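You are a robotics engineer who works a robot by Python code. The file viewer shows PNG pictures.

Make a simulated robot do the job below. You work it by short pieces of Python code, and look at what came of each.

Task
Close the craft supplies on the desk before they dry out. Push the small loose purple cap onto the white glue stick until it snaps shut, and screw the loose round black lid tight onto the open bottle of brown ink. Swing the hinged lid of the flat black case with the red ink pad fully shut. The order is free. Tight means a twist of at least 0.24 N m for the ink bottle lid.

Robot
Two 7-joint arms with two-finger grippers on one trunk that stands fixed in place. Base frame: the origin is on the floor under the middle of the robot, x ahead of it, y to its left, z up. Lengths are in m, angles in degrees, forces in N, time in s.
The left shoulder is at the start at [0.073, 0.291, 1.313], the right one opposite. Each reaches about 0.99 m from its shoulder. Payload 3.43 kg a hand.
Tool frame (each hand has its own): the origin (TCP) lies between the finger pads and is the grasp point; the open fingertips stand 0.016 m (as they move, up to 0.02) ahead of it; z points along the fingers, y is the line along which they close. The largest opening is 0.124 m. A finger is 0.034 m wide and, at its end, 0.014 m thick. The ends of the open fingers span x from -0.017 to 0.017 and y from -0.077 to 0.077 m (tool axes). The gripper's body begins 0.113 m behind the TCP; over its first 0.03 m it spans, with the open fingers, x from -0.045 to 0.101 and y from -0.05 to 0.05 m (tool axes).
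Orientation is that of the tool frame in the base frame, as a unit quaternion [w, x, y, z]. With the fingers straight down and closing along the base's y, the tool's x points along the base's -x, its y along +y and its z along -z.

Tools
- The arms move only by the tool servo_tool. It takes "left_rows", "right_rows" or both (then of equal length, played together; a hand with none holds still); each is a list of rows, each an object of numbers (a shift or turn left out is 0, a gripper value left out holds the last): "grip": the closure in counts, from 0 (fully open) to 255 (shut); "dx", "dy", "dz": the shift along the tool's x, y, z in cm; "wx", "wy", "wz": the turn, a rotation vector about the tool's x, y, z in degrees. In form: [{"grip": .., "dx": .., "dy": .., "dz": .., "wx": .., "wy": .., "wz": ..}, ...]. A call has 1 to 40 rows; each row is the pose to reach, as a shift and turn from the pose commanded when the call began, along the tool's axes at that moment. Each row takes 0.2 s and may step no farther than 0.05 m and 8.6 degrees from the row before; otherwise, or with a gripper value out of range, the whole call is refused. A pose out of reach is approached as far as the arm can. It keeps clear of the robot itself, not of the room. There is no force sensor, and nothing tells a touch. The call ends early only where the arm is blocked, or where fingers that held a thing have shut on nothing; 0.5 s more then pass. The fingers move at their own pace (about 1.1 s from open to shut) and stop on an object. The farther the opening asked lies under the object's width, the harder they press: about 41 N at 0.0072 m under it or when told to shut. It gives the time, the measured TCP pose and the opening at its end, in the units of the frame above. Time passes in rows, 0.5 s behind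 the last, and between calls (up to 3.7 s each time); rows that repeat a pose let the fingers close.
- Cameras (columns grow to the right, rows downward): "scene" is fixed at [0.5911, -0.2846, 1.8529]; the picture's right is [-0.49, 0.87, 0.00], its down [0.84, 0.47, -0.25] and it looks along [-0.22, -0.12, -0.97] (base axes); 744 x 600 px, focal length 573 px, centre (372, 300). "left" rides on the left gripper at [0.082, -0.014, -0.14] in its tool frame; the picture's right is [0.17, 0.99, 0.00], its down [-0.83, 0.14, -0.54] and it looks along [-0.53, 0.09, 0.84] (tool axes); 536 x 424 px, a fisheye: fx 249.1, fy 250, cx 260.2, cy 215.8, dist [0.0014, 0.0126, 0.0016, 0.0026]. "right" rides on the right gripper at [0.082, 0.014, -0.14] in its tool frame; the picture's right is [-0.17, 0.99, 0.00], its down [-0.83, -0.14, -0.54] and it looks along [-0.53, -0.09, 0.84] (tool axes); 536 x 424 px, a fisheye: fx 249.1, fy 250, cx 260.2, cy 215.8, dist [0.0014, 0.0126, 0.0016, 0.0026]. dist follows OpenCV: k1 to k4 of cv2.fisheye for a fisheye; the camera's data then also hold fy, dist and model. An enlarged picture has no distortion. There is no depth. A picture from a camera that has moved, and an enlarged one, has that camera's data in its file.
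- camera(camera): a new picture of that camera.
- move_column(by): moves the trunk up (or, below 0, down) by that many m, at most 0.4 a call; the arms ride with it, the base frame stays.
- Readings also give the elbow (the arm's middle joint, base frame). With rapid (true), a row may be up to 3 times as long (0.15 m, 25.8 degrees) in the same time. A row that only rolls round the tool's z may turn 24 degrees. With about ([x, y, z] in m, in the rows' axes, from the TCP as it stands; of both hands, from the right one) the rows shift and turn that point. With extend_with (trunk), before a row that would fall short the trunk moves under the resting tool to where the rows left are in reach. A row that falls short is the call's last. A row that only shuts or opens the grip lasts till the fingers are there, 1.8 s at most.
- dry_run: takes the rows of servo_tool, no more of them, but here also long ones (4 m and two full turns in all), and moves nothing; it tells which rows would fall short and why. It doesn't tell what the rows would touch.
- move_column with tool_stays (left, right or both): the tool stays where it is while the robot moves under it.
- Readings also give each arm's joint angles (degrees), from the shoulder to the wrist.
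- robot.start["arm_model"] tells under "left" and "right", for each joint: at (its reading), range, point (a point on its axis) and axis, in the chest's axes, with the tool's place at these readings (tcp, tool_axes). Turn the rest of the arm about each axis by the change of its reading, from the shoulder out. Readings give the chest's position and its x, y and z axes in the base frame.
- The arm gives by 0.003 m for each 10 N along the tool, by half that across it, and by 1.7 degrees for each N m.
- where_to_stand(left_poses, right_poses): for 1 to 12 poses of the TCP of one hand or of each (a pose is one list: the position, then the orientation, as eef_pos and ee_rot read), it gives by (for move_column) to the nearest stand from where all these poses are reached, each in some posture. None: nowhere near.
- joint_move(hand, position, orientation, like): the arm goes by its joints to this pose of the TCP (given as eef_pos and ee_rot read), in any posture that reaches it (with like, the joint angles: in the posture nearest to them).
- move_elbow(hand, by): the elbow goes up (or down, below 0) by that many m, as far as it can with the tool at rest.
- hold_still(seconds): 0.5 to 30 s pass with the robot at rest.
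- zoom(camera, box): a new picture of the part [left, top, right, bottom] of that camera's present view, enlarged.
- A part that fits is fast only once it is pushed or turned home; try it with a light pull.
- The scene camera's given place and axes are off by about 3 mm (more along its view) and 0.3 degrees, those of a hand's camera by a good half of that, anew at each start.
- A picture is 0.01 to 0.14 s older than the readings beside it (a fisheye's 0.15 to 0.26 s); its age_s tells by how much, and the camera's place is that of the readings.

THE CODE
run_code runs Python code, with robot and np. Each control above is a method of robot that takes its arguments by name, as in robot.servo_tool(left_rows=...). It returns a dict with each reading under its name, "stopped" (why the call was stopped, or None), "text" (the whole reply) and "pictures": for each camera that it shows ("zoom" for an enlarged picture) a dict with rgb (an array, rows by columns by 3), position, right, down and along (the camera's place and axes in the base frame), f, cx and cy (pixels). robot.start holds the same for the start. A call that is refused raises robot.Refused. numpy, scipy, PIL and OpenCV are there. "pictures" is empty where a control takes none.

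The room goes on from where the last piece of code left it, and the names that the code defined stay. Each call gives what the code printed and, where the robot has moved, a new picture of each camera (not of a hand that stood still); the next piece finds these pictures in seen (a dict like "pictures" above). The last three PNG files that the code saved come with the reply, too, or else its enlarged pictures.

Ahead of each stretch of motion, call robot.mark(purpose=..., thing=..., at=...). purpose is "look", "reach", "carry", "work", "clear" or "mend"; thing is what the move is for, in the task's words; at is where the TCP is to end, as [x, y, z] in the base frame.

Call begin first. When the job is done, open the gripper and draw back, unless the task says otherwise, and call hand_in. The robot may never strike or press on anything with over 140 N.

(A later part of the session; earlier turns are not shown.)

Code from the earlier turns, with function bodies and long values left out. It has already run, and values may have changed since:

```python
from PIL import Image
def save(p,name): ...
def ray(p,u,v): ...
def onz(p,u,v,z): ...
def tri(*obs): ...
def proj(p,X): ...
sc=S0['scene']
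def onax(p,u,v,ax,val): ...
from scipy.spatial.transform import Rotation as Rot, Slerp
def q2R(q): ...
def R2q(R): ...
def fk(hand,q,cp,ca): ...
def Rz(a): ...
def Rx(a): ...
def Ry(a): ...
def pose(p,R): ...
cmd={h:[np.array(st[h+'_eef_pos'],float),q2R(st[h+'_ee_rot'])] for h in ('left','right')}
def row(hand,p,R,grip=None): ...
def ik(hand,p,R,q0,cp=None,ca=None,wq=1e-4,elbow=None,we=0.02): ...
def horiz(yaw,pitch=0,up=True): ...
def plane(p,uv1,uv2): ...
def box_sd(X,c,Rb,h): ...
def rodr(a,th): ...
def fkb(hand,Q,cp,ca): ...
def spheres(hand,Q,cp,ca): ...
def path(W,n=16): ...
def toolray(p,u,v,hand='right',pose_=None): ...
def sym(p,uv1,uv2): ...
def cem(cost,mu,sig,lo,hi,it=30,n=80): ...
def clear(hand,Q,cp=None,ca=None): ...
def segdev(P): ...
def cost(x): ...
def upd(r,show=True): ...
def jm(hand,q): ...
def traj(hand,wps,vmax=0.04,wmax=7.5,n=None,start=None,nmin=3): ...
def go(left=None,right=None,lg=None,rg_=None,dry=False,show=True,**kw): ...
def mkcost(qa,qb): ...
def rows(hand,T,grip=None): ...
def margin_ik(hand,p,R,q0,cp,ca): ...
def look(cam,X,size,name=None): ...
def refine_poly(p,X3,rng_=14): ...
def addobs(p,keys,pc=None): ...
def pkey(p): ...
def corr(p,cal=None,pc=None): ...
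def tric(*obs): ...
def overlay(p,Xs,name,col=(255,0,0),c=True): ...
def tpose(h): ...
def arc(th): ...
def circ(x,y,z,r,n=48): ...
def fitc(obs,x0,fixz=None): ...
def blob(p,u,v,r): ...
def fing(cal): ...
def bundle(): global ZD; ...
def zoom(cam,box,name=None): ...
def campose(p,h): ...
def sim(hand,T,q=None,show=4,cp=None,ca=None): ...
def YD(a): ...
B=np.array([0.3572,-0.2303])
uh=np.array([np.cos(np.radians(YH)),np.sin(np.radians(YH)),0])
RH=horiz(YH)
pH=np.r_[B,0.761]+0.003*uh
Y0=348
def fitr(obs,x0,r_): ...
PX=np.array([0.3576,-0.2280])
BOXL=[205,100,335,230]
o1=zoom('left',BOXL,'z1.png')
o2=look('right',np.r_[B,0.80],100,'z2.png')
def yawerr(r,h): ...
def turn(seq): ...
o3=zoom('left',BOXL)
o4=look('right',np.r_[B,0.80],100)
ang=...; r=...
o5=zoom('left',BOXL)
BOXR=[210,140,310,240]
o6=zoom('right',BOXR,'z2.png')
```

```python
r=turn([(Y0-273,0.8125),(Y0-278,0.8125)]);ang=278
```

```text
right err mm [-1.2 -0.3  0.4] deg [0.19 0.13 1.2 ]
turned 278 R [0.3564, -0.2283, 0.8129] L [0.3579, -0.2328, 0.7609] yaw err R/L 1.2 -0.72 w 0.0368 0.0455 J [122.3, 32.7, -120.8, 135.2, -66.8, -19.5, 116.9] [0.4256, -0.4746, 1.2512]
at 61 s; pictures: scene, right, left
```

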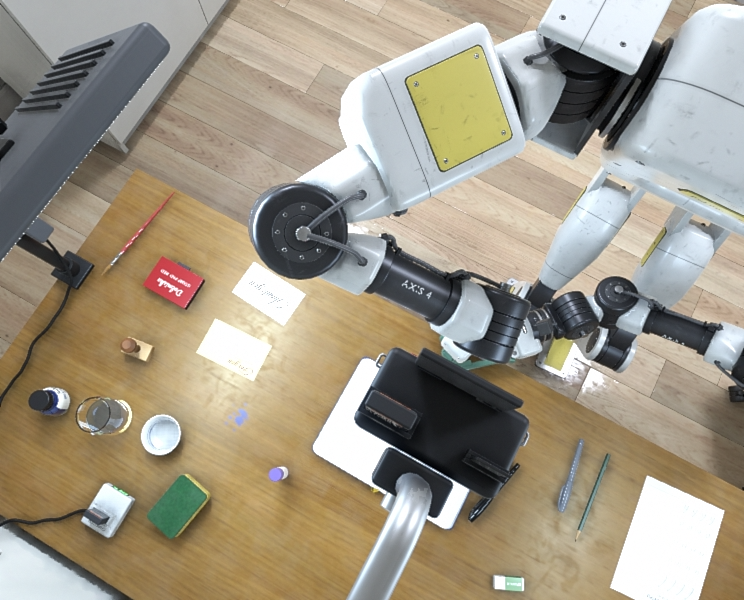

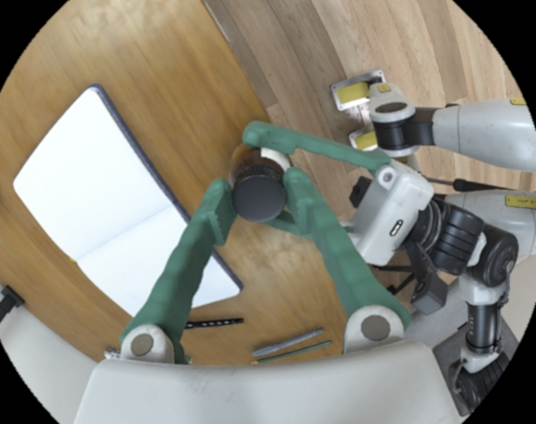

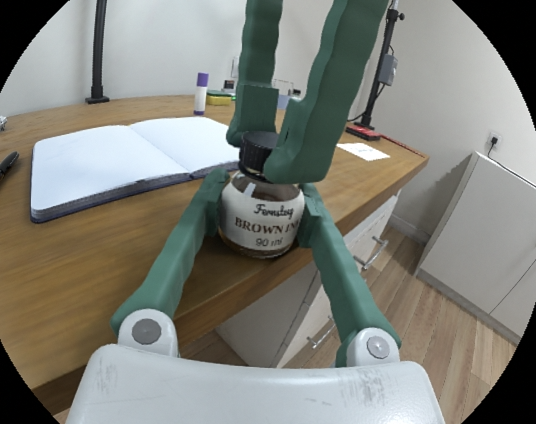

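```python
o7=zoom('left',BOXL);Image.fromarray(np.hstack([o5['rgb'],o7['rgb']])).save('z1.png')
o8=zoom('right',BOXR);Image.fromarray(np.hstack([o6['rgb'],o8['rgb']])).save('z2.png')
for p in (o1,o3,o5,o7): print('left yaw',np.degrees(Rot.from_matrix(campose(p,'left')[1]@RH.T).as_rotvec()).round(2))
for p,a_ in ((o2,0),(o4,180),(o6,268),(o8,278)): print('right yaw',np.degrees(Rot.from_matrix(campose(p,'right')[1]@YD(Y0-a_).T).as_rotvec()).round(2))
```

```text
left yaw [-0.09  0.39  0.42]
left yaw [-0.06  0.39  0.35]
left yaw [-0.12  0.38 -0.52]
left yaw [ 0.02  0.35 -0.85]
right yaw [-0.1  -0.09  0.21]
right yaw [-0.08 -0.08  0.28]
right yaw [-0.1  -0.14  0.83]
right yaw [ 0.26 -0.12  1.13]
at 61 s; pictures: z1.png, z2.png
```

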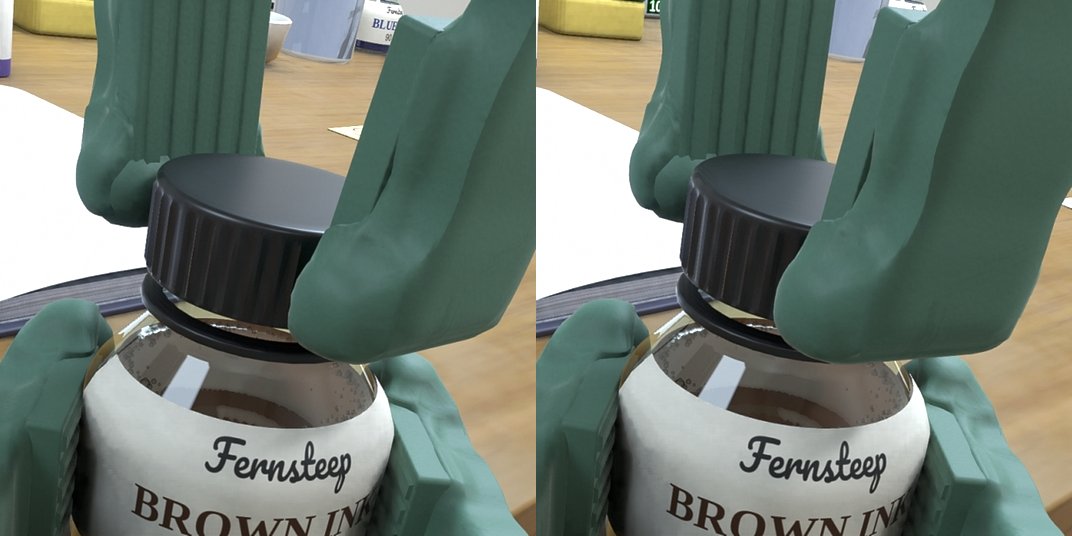

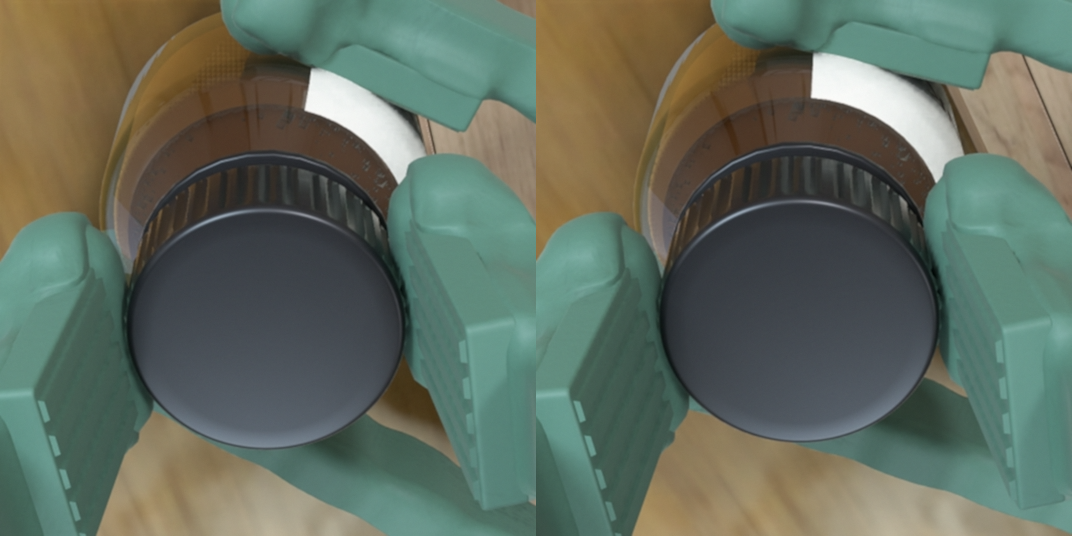

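```python
RY=YD(Y0-278)
TR=traj('right',[(np.r_[PX,0.85],RY),([0.365,-0.29,0.895],RY)],n=7)
TLh=traj('left',[(pH-0.055*uh+[0,0,0.012],horiz(-45)),(pH-0.115*uh+[0,0,0.035],horiz(-47))],n=7)
Q=sim('right',TR,show=3);sim('left',TLh,show=3)
r=go(right=TR,left=TLh,dry=True)
cl=clear('right',np.array(Q))
if 'every row' in r['text'] and min(cl['Rpanel'].min(),cl['dslr'].min())>0.04:
    robot.mark(purpose='clear',thing='bottle of brown ink',at=[0.365,-0.29,0.895])
    r=go(right=[(np.r_[PX,0.8135],RY)]*5,left=[tuple(cmd['left'])]*5,rg_=100,lg=[255,255,60,60,60],show=False);print(r['right_width'],r['left_width'])
    if r['right_width']>0.06 and r['left_width']>0.07:
        r=go(right=TR,left=TLh)
```

```text
0 [ 0.358 -0.228  0.82 ] [ 124.   32. -120.  136.  -67.  -18.  119.] 0.0 [ 0.424 -0.474  1.252]
3 [ 0.36  -0.246  0.877] [ 132.   37. -117.  141.  -70.  -10.  120.] 0.0 [ 0.405 -0.501  1.3  ]
6 [ 0.365 -0.29   0.895] [ 136.   46. -118.  143.  -71.   -7.  112.] 0.0 [ 0.364 -0.551  1.311]
{'Lpanel': 0.385, 'Rpanel': 0.045, 'dslr': 0.106, 'desk': 0.058, 'Lpole': 0.43, 'Lpole2': 0.62, 'Rpole': 0.377, 'torso': 0.181, 'shoulder': 0.151, 'head': 0.248}
0 [ 0.354 -0.227  0.764] [  38.   -0.  -96.   76.   52.    3. -164.] 0.0 [0.133 0.256 0.868]
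3 [ 0.309 -0.183  0.777] [  36.    7. -100.   87.   54.    3. -168.] 0.0 [0.119 0.309 0.865]
6 [ 0.277 -0.152  0.796] [  36.   13. -104.   96.   57.    2. -172.] 0.0 [0.115 0.346 0.869]
{'Lpanel': 0.236, 'Rpanel': 0.668, 'dslr': 0.531, 'desk': 0.002, 'Lpole': 0.366, 'Lpole2': 0.368, 'Rpole': 0.693, 'torso': 0.073, 'shoulder': 0.308, 'head': 0.308}
every row is in reach
left err mm [-0.3 -0.5 -3.9] deg [0.02 0.26 0.26]
right err mm [-1.2 -1.  -0.4] deg [ 0.13 -0.19  0.21]
0.0752 0.0947
clock: 64.7
left_eef_pos: [0.2772, -0.1523, 0.794]
left_ee_rot: [0.282, 0.65, -0.277, 0.649]
left_width: 0.0947
left_joint angles: [35.5, 12.5, -103.6, 94.9, 56.8, 3.0, -171.5]
left_elbow: [0.1125, 0.3468, 0.8724]
right_eef_pos: [0.3644, -0.2917, 0.8933]
right_ee_rot: [0.002, -0.575, 0.818, 0.001]
right_width: 0.0752
right_joint angles: [135.4, 47.0, -118.3, 142.8, -71.2, -7.4, 112.0]
right_elbow: [0.3598, -0.5544, 1.3086]
left joints allow a turn about the tool's z of: [0.0, -340.0]
right joints allow a turn about the tool's z of: [60.0, -280.0]
trunk travel left (down, up): [-0.408, 0.183]
chest position: [0.067, -0.0009, 1.26]
chest axes: [[0.8626, 0.0, -0.5059], [0.0, 1.0, 0.0001], [0.5059, -0.0001, 0.8626]]
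left err mm [ 0.6  0.2 -2. ] deg [-0.34  0.24  0.43]
right err mm [-0.6 -1.7 -1.7] deg [ 0.23 -0.12  0.21]
at 65 s; pictures: scene, right, left
```

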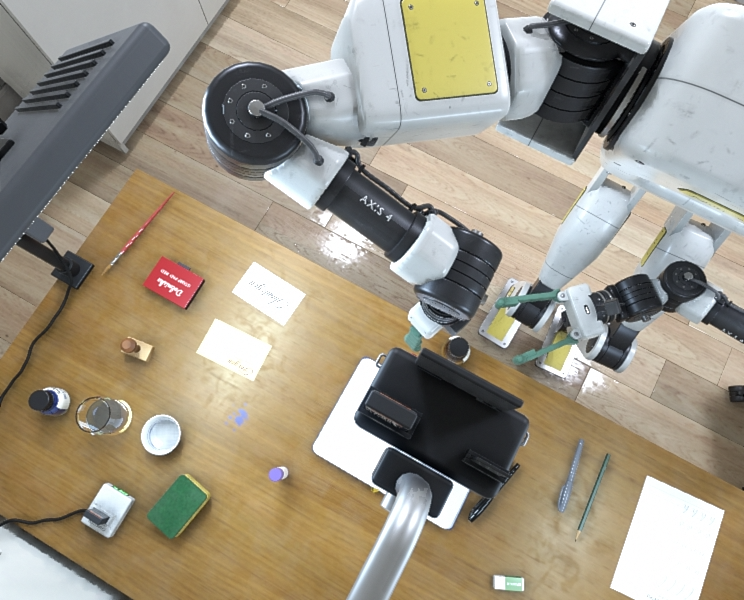

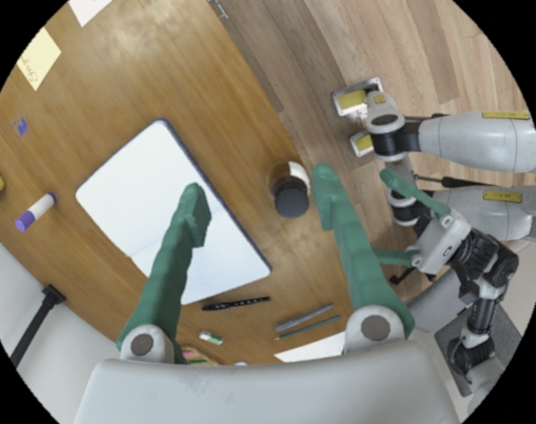

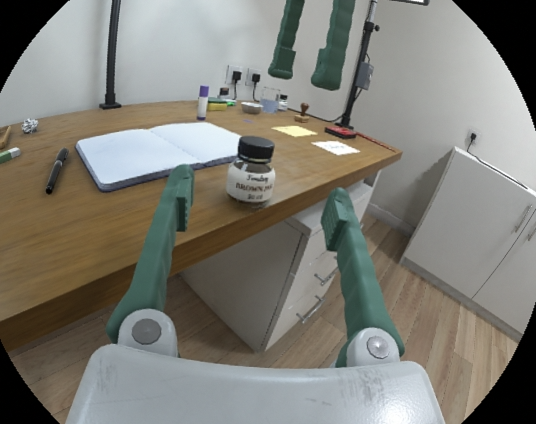

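```python
u1=look('left',np.r_[B,0.775],100);u2=look('left',[0.712,-0.408,0.785],45);u3=look('left',[0.505,-0.785,0.75],45)
Image.fromarray(np.hstack([u1['rgb'],u2['rgb'],u3['rgb']])).save('z1.png')
sN=robot.camera(camera='scene')['pictures']['scene']
Image.fromarray(np.hstack([sc['rgb'],sN['rgb']])).save('z2.png')
```

```text
at 65 s; pictures: z1.png, z2.png
```

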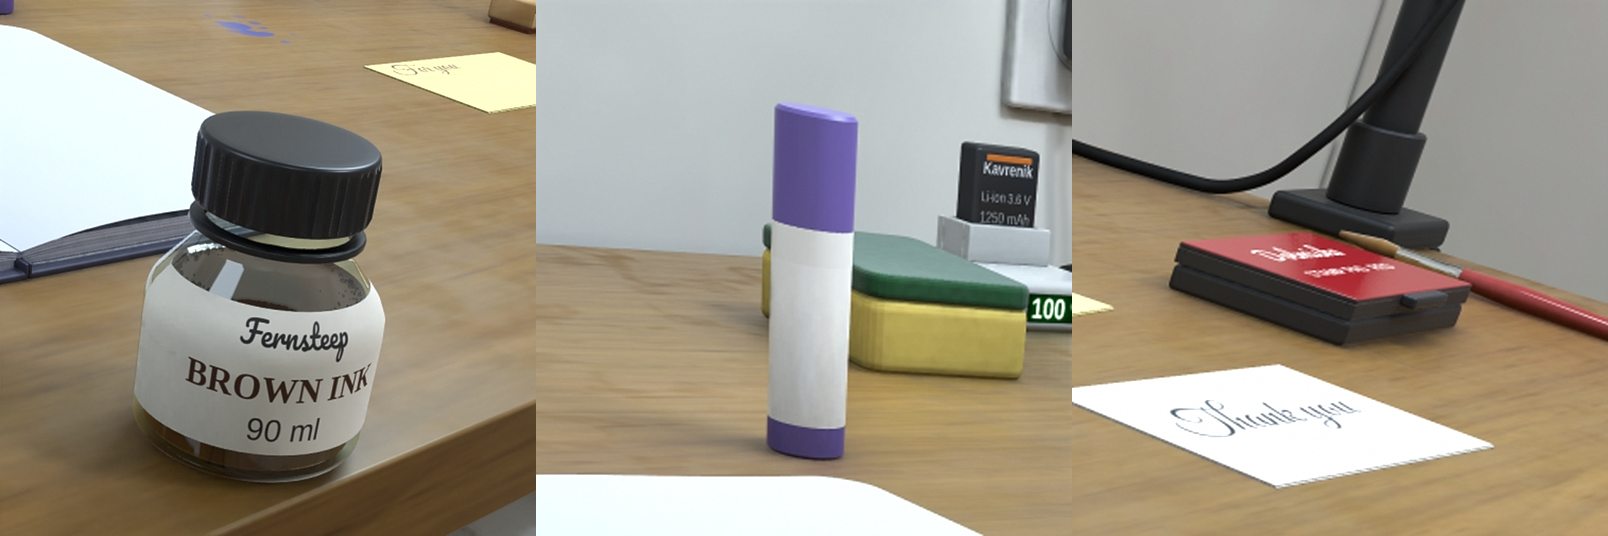

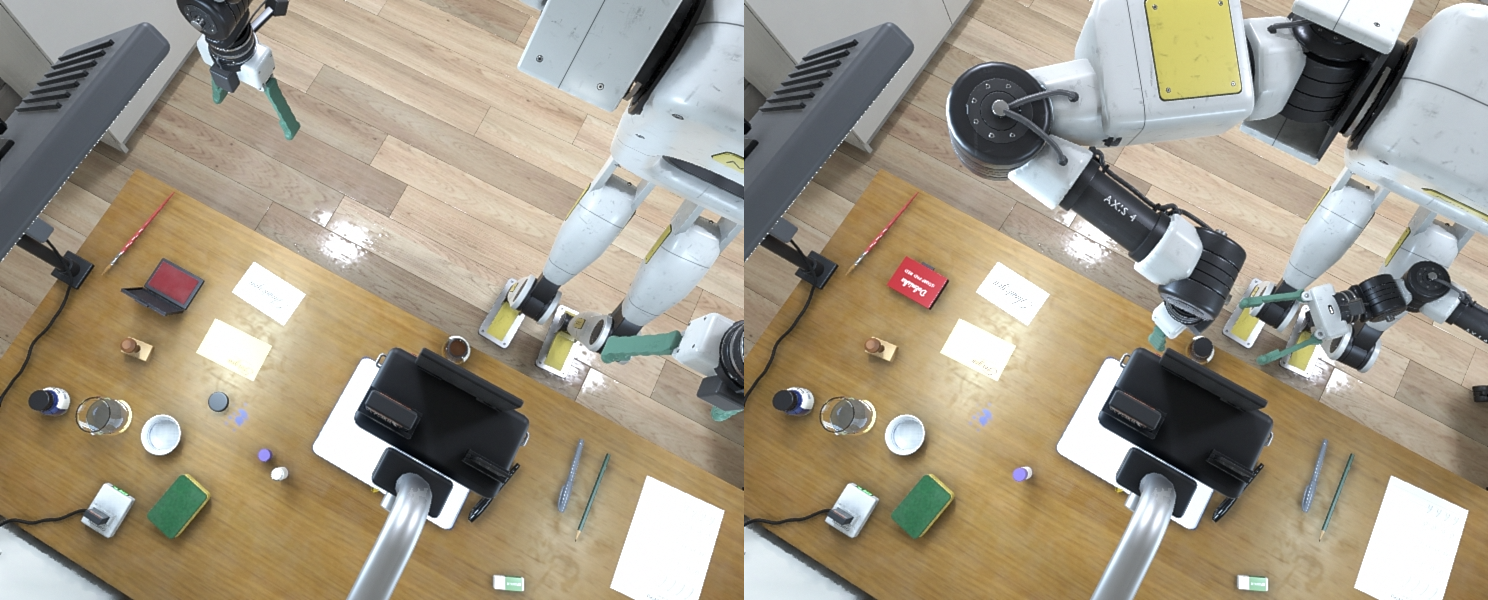

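Request:
hand_in()

```text
Handed in.
```

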